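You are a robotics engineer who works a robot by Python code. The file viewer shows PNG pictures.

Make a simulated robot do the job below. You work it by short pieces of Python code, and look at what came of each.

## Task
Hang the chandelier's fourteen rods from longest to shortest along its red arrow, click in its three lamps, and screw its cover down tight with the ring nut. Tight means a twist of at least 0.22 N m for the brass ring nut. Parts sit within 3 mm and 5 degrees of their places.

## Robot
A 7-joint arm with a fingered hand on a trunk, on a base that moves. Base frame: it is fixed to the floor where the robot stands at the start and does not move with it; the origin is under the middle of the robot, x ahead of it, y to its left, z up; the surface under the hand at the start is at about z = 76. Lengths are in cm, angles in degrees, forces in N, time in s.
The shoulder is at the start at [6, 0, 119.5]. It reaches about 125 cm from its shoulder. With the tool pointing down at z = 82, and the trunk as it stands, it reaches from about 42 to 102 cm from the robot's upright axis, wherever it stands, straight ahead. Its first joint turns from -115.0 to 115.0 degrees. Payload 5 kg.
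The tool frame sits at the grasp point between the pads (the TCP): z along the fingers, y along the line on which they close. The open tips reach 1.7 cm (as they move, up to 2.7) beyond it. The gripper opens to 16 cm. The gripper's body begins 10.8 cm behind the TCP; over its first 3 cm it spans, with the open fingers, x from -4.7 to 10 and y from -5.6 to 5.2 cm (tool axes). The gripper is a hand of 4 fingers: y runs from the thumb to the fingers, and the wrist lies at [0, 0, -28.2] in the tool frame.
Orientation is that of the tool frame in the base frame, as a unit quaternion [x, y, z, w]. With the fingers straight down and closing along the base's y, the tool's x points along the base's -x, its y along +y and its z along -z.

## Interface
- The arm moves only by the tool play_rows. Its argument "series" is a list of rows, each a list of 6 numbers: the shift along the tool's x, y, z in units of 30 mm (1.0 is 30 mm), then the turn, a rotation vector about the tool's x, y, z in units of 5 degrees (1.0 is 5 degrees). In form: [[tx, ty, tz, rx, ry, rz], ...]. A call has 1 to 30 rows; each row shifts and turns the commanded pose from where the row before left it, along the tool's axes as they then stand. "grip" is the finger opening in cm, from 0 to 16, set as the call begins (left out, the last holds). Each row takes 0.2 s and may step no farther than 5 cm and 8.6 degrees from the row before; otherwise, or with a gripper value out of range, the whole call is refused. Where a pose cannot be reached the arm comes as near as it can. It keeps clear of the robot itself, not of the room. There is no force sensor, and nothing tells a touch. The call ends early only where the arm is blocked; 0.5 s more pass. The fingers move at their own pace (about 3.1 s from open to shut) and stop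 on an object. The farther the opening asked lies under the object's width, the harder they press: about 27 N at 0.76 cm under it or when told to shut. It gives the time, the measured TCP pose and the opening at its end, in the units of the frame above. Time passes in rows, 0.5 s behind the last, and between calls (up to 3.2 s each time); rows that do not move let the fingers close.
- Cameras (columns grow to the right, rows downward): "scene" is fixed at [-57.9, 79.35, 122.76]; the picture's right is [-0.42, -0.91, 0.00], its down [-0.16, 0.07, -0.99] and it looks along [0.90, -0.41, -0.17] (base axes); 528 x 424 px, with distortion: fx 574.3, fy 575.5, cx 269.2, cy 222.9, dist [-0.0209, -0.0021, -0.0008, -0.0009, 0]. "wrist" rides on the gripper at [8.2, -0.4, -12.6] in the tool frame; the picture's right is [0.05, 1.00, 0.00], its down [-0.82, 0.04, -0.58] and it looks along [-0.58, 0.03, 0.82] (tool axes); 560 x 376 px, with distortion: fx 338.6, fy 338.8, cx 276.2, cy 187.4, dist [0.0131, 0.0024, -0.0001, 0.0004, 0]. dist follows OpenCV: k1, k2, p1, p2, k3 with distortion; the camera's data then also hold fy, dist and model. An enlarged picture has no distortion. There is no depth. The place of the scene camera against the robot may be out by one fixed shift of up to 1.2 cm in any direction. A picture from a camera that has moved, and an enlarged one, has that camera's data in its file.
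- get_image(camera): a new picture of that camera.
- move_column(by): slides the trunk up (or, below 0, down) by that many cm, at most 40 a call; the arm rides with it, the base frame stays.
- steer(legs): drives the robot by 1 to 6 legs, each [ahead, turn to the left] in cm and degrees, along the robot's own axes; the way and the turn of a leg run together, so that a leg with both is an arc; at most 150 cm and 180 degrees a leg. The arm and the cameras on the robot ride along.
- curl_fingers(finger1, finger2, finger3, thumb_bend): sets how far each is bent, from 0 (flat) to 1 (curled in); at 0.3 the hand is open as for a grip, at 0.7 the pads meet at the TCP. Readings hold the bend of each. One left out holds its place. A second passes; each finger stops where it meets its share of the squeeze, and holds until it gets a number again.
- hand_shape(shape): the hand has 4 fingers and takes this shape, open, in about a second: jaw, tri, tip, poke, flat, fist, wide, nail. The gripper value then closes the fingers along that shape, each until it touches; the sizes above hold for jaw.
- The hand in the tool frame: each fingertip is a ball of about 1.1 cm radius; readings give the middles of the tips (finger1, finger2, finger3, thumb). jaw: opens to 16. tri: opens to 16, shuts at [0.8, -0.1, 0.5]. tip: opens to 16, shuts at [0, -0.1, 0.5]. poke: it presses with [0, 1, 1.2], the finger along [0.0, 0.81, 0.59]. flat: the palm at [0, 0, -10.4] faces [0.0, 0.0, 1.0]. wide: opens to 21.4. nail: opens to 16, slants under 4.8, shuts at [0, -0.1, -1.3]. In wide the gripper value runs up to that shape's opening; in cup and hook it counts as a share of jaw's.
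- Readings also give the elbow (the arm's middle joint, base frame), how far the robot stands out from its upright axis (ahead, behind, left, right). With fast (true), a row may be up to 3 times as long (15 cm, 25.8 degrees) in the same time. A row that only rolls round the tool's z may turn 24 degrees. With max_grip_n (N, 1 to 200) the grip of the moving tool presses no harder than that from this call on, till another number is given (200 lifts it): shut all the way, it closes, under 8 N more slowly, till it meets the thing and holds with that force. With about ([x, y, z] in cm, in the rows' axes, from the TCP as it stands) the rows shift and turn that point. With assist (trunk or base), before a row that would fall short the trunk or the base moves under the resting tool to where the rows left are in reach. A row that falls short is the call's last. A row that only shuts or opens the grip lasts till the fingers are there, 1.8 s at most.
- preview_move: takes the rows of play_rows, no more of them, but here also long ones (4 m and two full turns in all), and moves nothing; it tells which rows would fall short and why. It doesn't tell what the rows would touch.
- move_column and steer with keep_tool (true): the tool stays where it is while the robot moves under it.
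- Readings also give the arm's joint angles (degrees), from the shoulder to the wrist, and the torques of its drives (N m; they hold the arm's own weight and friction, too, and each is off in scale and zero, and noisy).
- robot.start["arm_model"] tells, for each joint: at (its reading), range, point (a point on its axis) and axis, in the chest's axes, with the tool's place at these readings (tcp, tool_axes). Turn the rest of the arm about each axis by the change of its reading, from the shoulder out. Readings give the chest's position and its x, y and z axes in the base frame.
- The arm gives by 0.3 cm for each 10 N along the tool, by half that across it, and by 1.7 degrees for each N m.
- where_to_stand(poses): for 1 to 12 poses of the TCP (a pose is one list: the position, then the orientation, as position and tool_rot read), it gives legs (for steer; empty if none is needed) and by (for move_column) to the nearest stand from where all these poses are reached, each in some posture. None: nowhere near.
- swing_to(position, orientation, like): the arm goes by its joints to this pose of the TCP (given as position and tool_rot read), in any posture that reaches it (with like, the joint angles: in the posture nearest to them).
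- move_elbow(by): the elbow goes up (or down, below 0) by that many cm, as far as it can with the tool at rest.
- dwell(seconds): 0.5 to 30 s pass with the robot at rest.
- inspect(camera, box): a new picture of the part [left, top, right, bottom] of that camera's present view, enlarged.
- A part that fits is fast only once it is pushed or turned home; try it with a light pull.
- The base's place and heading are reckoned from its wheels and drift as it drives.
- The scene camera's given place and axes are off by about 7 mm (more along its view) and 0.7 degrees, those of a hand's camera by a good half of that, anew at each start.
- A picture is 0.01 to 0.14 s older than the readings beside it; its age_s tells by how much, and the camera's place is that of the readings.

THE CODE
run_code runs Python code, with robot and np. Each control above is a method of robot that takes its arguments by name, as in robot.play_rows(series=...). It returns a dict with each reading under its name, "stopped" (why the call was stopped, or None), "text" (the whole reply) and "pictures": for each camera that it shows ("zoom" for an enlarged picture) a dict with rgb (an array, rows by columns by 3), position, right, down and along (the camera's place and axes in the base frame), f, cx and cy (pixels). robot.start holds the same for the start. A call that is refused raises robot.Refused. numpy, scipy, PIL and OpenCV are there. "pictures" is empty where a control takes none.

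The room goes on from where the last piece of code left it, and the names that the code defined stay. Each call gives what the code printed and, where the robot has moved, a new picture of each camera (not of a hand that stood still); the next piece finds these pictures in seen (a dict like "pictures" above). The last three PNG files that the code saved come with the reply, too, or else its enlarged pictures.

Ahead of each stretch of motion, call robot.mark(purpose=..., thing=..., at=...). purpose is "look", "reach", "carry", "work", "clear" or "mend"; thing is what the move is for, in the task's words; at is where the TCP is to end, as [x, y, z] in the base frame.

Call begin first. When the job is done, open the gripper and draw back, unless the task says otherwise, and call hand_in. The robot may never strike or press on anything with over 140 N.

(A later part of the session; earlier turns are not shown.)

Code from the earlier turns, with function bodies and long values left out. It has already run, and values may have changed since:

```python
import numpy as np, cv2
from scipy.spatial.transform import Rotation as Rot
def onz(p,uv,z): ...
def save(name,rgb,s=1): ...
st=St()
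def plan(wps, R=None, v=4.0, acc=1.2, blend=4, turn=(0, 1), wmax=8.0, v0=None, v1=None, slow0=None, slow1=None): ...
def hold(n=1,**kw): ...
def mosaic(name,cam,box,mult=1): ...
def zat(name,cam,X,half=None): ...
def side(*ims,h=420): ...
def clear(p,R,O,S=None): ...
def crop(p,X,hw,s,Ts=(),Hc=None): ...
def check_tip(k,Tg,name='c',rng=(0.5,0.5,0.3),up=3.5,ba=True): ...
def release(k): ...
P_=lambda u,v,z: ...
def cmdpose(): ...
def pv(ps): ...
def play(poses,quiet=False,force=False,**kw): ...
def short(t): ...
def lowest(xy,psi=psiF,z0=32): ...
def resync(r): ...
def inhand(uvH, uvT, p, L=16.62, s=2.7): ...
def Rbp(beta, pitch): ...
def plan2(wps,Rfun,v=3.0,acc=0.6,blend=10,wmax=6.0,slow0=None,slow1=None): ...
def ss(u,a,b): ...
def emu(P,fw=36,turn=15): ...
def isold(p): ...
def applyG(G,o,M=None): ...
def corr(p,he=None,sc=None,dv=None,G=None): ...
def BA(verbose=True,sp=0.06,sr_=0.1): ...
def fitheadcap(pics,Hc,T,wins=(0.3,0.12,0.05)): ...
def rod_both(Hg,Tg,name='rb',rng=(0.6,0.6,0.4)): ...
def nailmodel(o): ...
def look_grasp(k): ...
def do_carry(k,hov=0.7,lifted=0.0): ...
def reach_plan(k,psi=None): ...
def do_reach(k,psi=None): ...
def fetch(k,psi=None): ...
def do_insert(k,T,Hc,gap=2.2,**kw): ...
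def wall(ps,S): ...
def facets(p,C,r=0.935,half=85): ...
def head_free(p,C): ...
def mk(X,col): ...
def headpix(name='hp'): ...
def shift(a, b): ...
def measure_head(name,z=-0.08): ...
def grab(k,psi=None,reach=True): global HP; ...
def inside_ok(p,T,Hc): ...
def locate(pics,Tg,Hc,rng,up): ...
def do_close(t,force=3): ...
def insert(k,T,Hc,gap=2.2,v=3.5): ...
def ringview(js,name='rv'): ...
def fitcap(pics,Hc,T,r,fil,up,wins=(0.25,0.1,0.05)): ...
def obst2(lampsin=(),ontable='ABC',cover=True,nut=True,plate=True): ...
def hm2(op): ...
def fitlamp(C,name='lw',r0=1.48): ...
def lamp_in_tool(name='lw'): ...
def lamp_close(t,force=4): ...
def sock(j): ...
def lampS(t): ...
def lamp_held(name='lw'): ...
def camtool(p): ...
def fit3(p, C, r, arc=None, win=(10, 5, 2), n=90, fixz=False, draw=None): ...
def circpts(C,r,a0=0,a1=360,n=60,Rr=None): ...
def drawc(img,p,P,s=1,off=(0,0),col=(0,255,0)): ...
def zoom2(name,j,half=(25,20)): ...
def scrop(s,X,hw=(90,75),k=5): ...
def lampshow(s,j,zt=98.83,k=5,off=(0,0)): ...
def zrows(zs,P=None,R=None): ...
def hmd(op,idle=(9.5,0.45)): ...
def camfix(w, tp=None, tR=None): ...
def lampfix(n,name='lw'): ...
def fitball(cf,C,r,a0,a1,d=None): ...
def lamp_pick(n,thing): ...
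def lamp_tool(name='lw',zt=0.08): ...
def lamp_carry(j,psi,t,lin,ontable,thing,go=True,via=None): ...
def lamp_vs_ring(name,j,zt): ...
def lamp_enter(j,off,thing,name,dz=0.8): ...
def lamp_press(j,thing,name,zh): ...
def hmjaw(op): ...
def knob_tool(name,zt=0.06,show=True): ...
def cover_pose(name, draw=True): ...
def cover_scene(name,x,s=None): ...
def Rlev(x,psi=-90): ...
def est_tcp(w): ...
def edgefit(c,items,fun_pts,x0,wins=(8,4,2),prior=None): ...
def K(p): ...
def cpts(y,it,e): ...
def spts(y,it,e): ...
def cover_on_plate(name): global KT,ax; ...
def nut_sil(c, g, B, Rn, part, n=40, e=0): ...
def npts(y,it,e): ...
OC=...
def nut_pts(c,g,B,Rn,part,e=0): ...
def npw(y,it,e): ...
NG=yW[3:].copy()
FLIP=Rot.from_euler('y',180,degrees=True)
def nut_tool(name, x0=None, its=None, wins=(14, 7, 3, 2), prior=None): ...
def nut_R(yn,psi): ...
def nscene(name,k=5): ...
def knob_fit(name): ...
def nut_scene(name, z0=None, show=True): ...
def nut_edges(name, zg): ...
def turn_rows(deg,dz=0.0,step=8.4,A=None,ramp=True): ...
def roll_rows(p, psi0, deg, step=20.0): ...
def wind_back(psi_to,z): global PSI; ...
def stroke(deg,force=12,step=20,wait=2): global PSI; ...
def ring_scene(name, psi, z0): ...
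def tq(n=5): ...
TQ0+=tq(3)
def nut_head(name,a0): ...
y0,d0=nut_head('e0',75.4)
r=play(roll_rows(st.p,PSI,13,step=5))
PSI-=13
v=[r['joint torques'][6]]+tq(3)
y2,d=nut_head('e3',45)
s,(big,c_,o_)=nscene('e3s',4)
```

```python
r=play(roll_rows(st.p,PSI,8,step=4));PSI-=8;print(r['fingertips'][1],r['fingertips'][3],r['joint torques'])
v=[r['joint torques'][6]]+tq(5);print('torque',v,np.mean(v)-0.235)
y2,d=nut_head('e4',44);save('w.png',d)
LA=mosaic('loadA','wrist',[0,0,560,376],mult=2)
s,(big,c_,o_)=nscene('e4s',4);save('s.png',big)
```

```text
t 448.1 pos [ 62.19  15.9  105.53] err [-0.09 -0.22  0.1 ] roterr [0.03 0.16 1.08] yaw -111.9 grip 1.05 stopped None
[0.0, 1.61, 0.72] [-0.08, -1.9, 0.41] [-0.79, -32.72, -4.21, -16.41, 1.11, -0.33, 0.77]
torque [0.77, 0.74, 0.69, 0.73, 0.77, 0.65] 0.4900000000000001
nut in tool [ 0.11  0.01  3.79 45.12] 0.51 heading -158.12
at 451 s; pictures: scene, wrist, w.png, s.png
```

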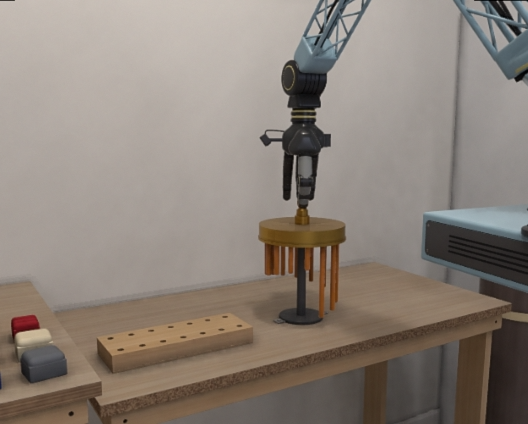

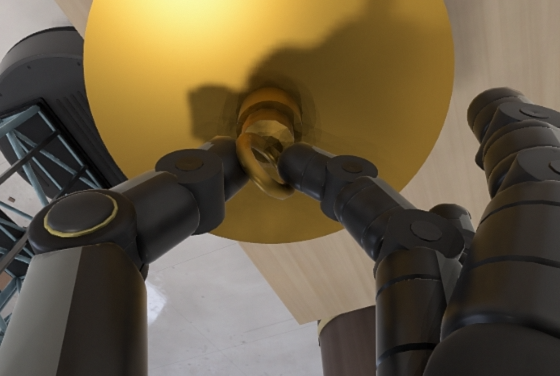

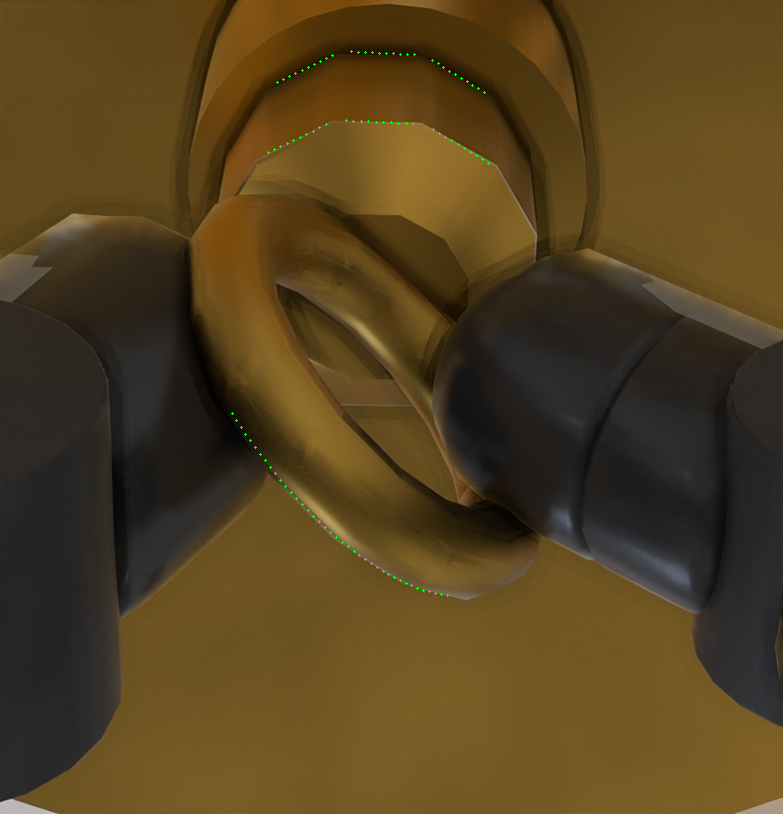

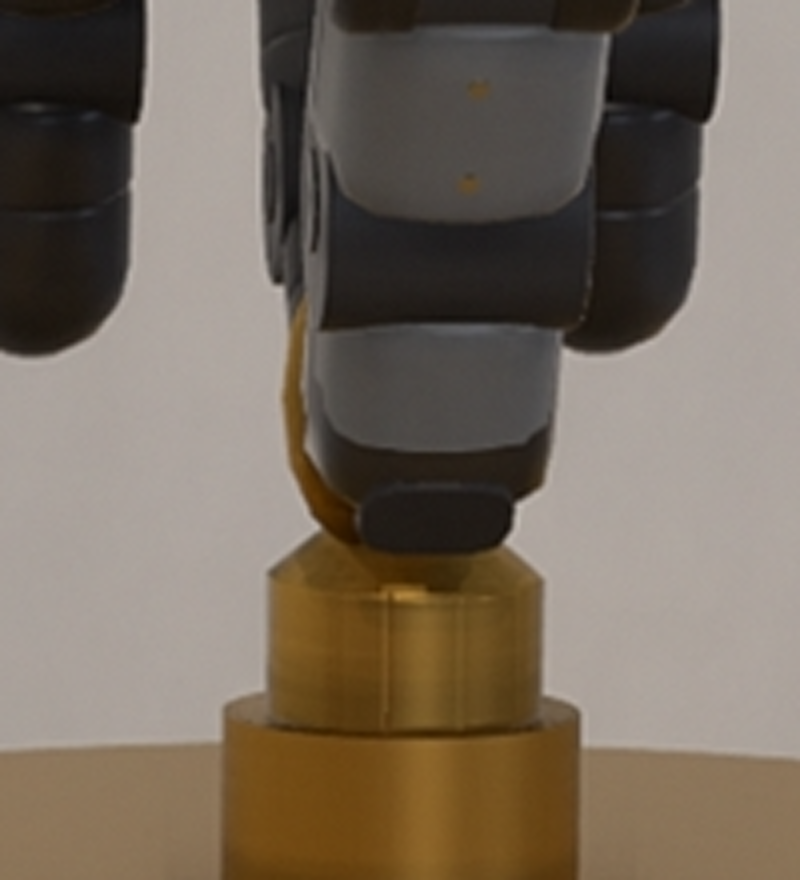

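```python
endp=np.array([54.0,12.0,121.0])
robot.mark(purpose='clear',thing='ring nut',at=[float(v) for v in endp])
r=hold(1,grip=6.0);print(r['fingertips'],r['joint torques'])
y3,d=nut_head('e5',43);save('w.png',d)
if abs(y3[3]-45)<8:
    P0=st.p.copy();ps=plan([np.r_[P0[:2],114],endp],v=3.0,acc=0.9,blend=3,slow0=(1.0,0.9))
    OF=OC+[('nut',62.3,16.1,1.85,101.6,106.75)]
    print([round(float(clear(p,R,OF,hm2(6.0))[0]),1) for p,R in ps])
    r=play(ps)
    s=zat('fin','scene',[[62.3,16.1,107],[62.3,16.1,77]],half=(50,10));save('s.png',s['rgb'],1.4)
```

```text
t 451.6 pos [ 62.21  15.93 105.51] err [-0.07 -0.19  0.08] roterr [0.1  0.06 0.16] yaw -112.8 grip 6.02 stopped None
[[2.99, 12.57, -1.54], [-0.05, 4.12, 0.58], [-2.97, 12.47, -1.58], [0.1, -4.16, 0.42]] [-0.3, -31.16, -4.06, -17.03, 0.5, 0.14, 0.18]
nut in tool [ 0.09  0.01  3.73 43.26] 0.58 heading -156.26
[0.9, 0.9, 1.5, 3.5, 5.9, 7.8, 9.7, 11.5, 12.6, 13.0]
t 454.0 pos [ 53.94  11.91 120.99] err [-0.06 -0.09 -0.01] roterr [0.19 0.13 0.16] yaw -112.8 grip 6.01 stopped None
at 454 s; pictures: scene, wrist, w.png, s.png
```

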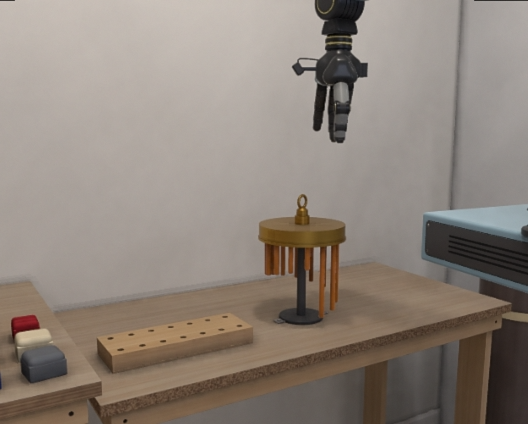

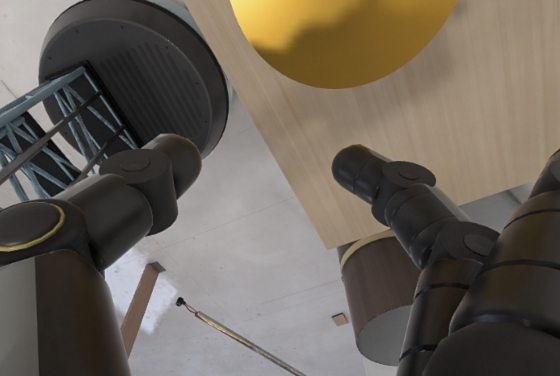

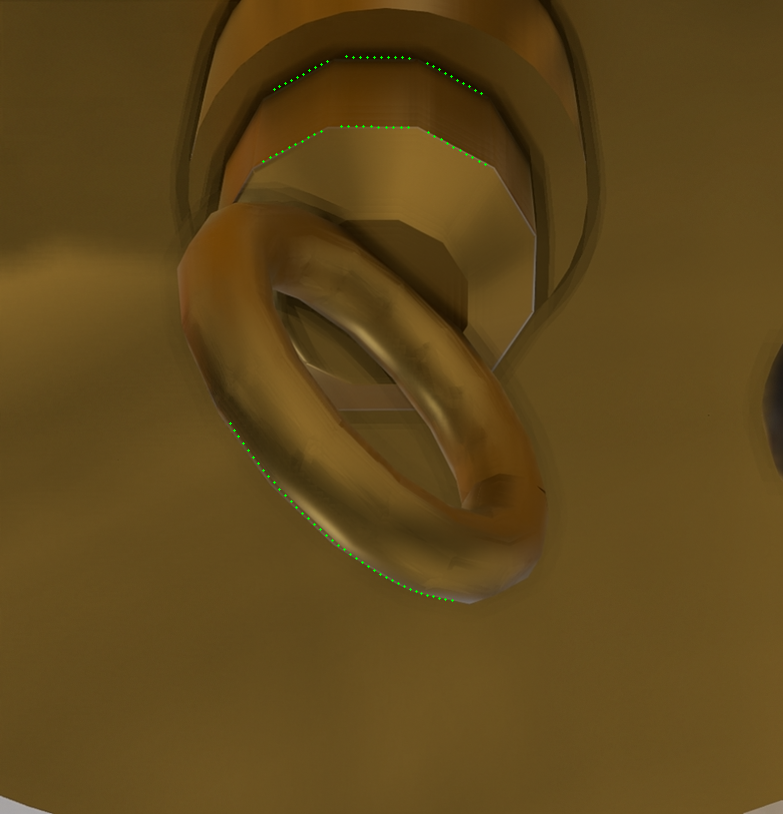

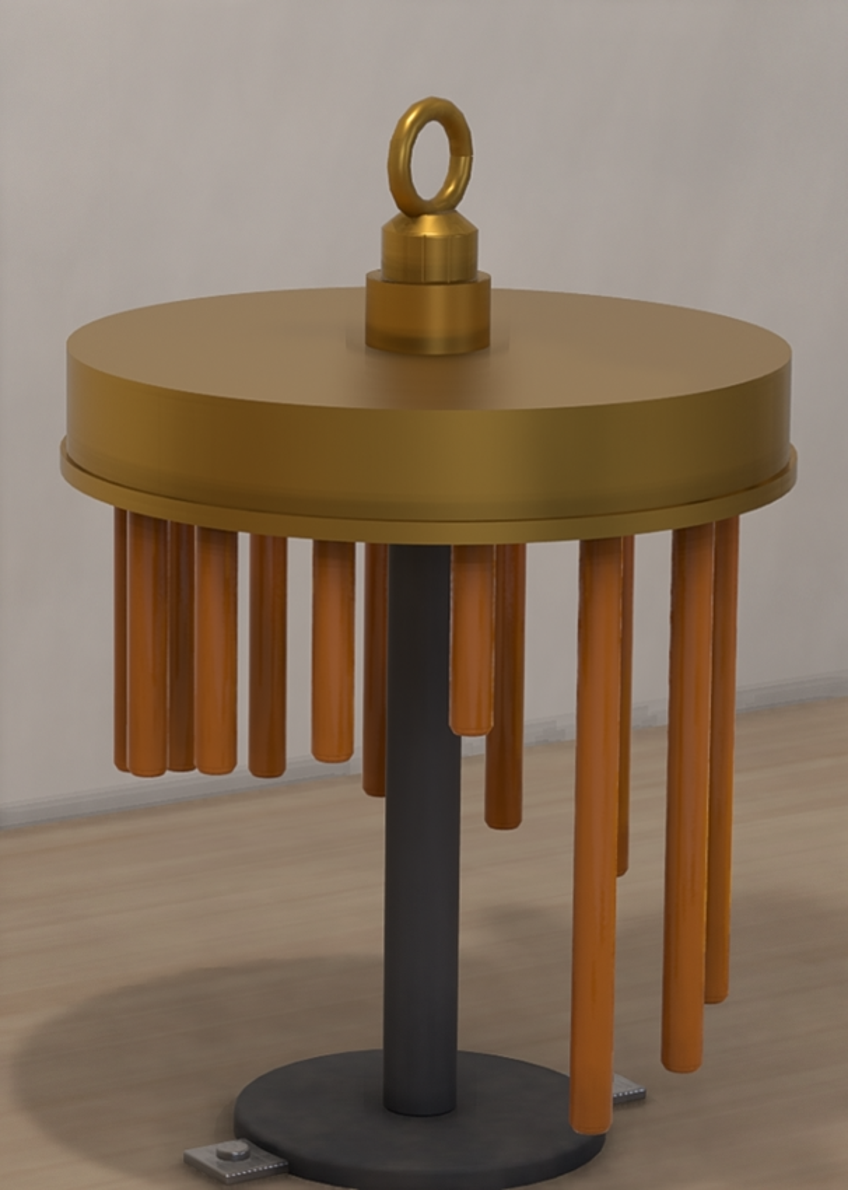

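```python
s=cover_on_plate('cvp');y,big=ring_scene('fs',-156,101.57)
w=mosaic('fl','wrist',[130,270,330,376],mult=2);save('w.png',w['rgb'])
cw=corr(w,dv=np.zeros(6),G=np.zeros(6));wf=robot.get_image(camera='wrist')['pictures']['wrist']
print('floor thing from',onz(wf,[180,301],1),'to',onz(wf,[300,375],1))
save('s.png',side(robot.start['pictures']['scene']['rgb'],robot.get_image(camera='scene')['pictures']['scene']['rgb'],h=636))
```

```text
cover: right, up, roll, pitch, along [-0.02  0.04  0.   -0.   -0.34] 0.975103734439834
plate lower edge (array([ 0.01, -0.03, 10.57]), 0.975)
ring: bottom z, heading, right [ 101.58 -155.14    0.01] 1.0
floor thing from [ -61.86 -129.34    1.  ] to [ -19.28 -242.73    1.  ]
at 454 s; pictures: w.png, s.png
```

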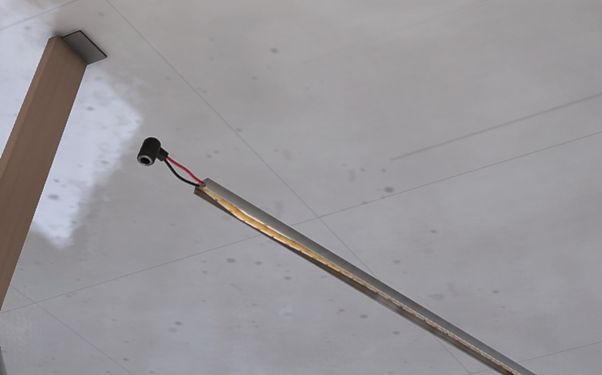

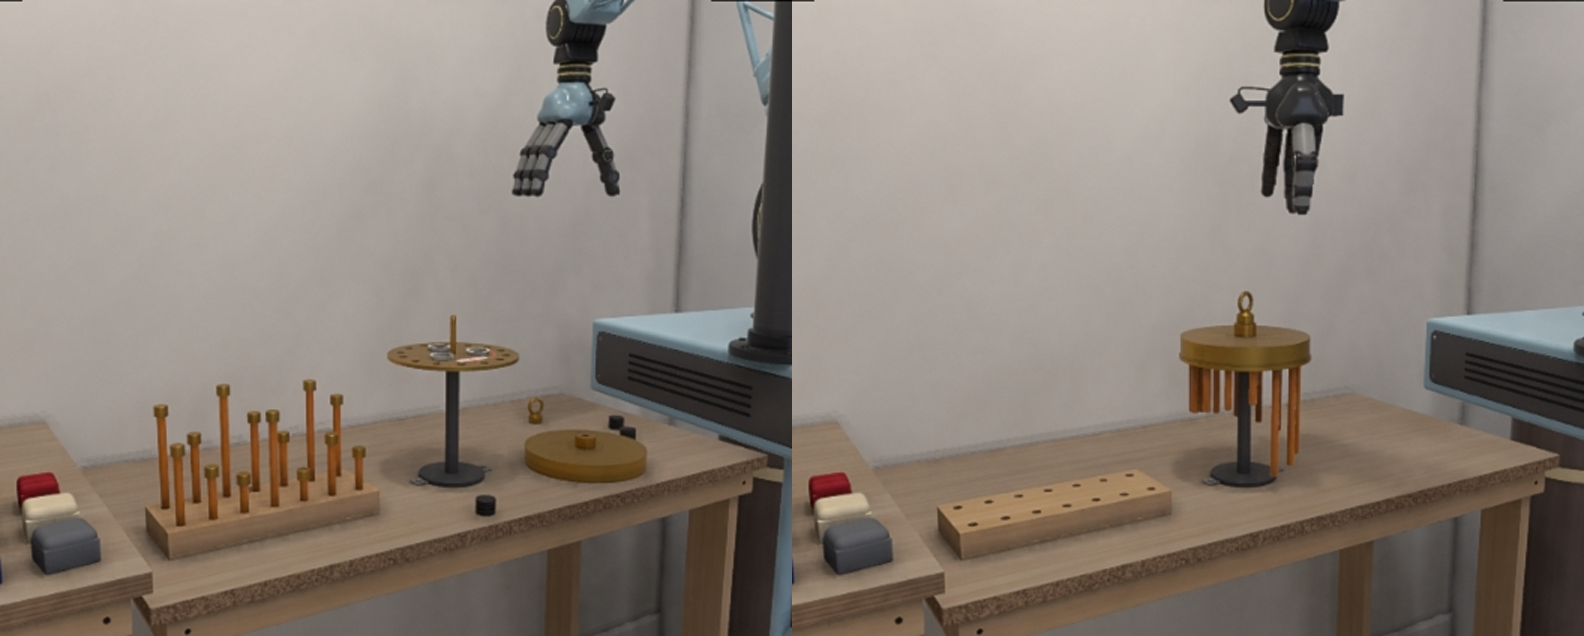

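Request:
hand_in()

```text
Handed in.
```

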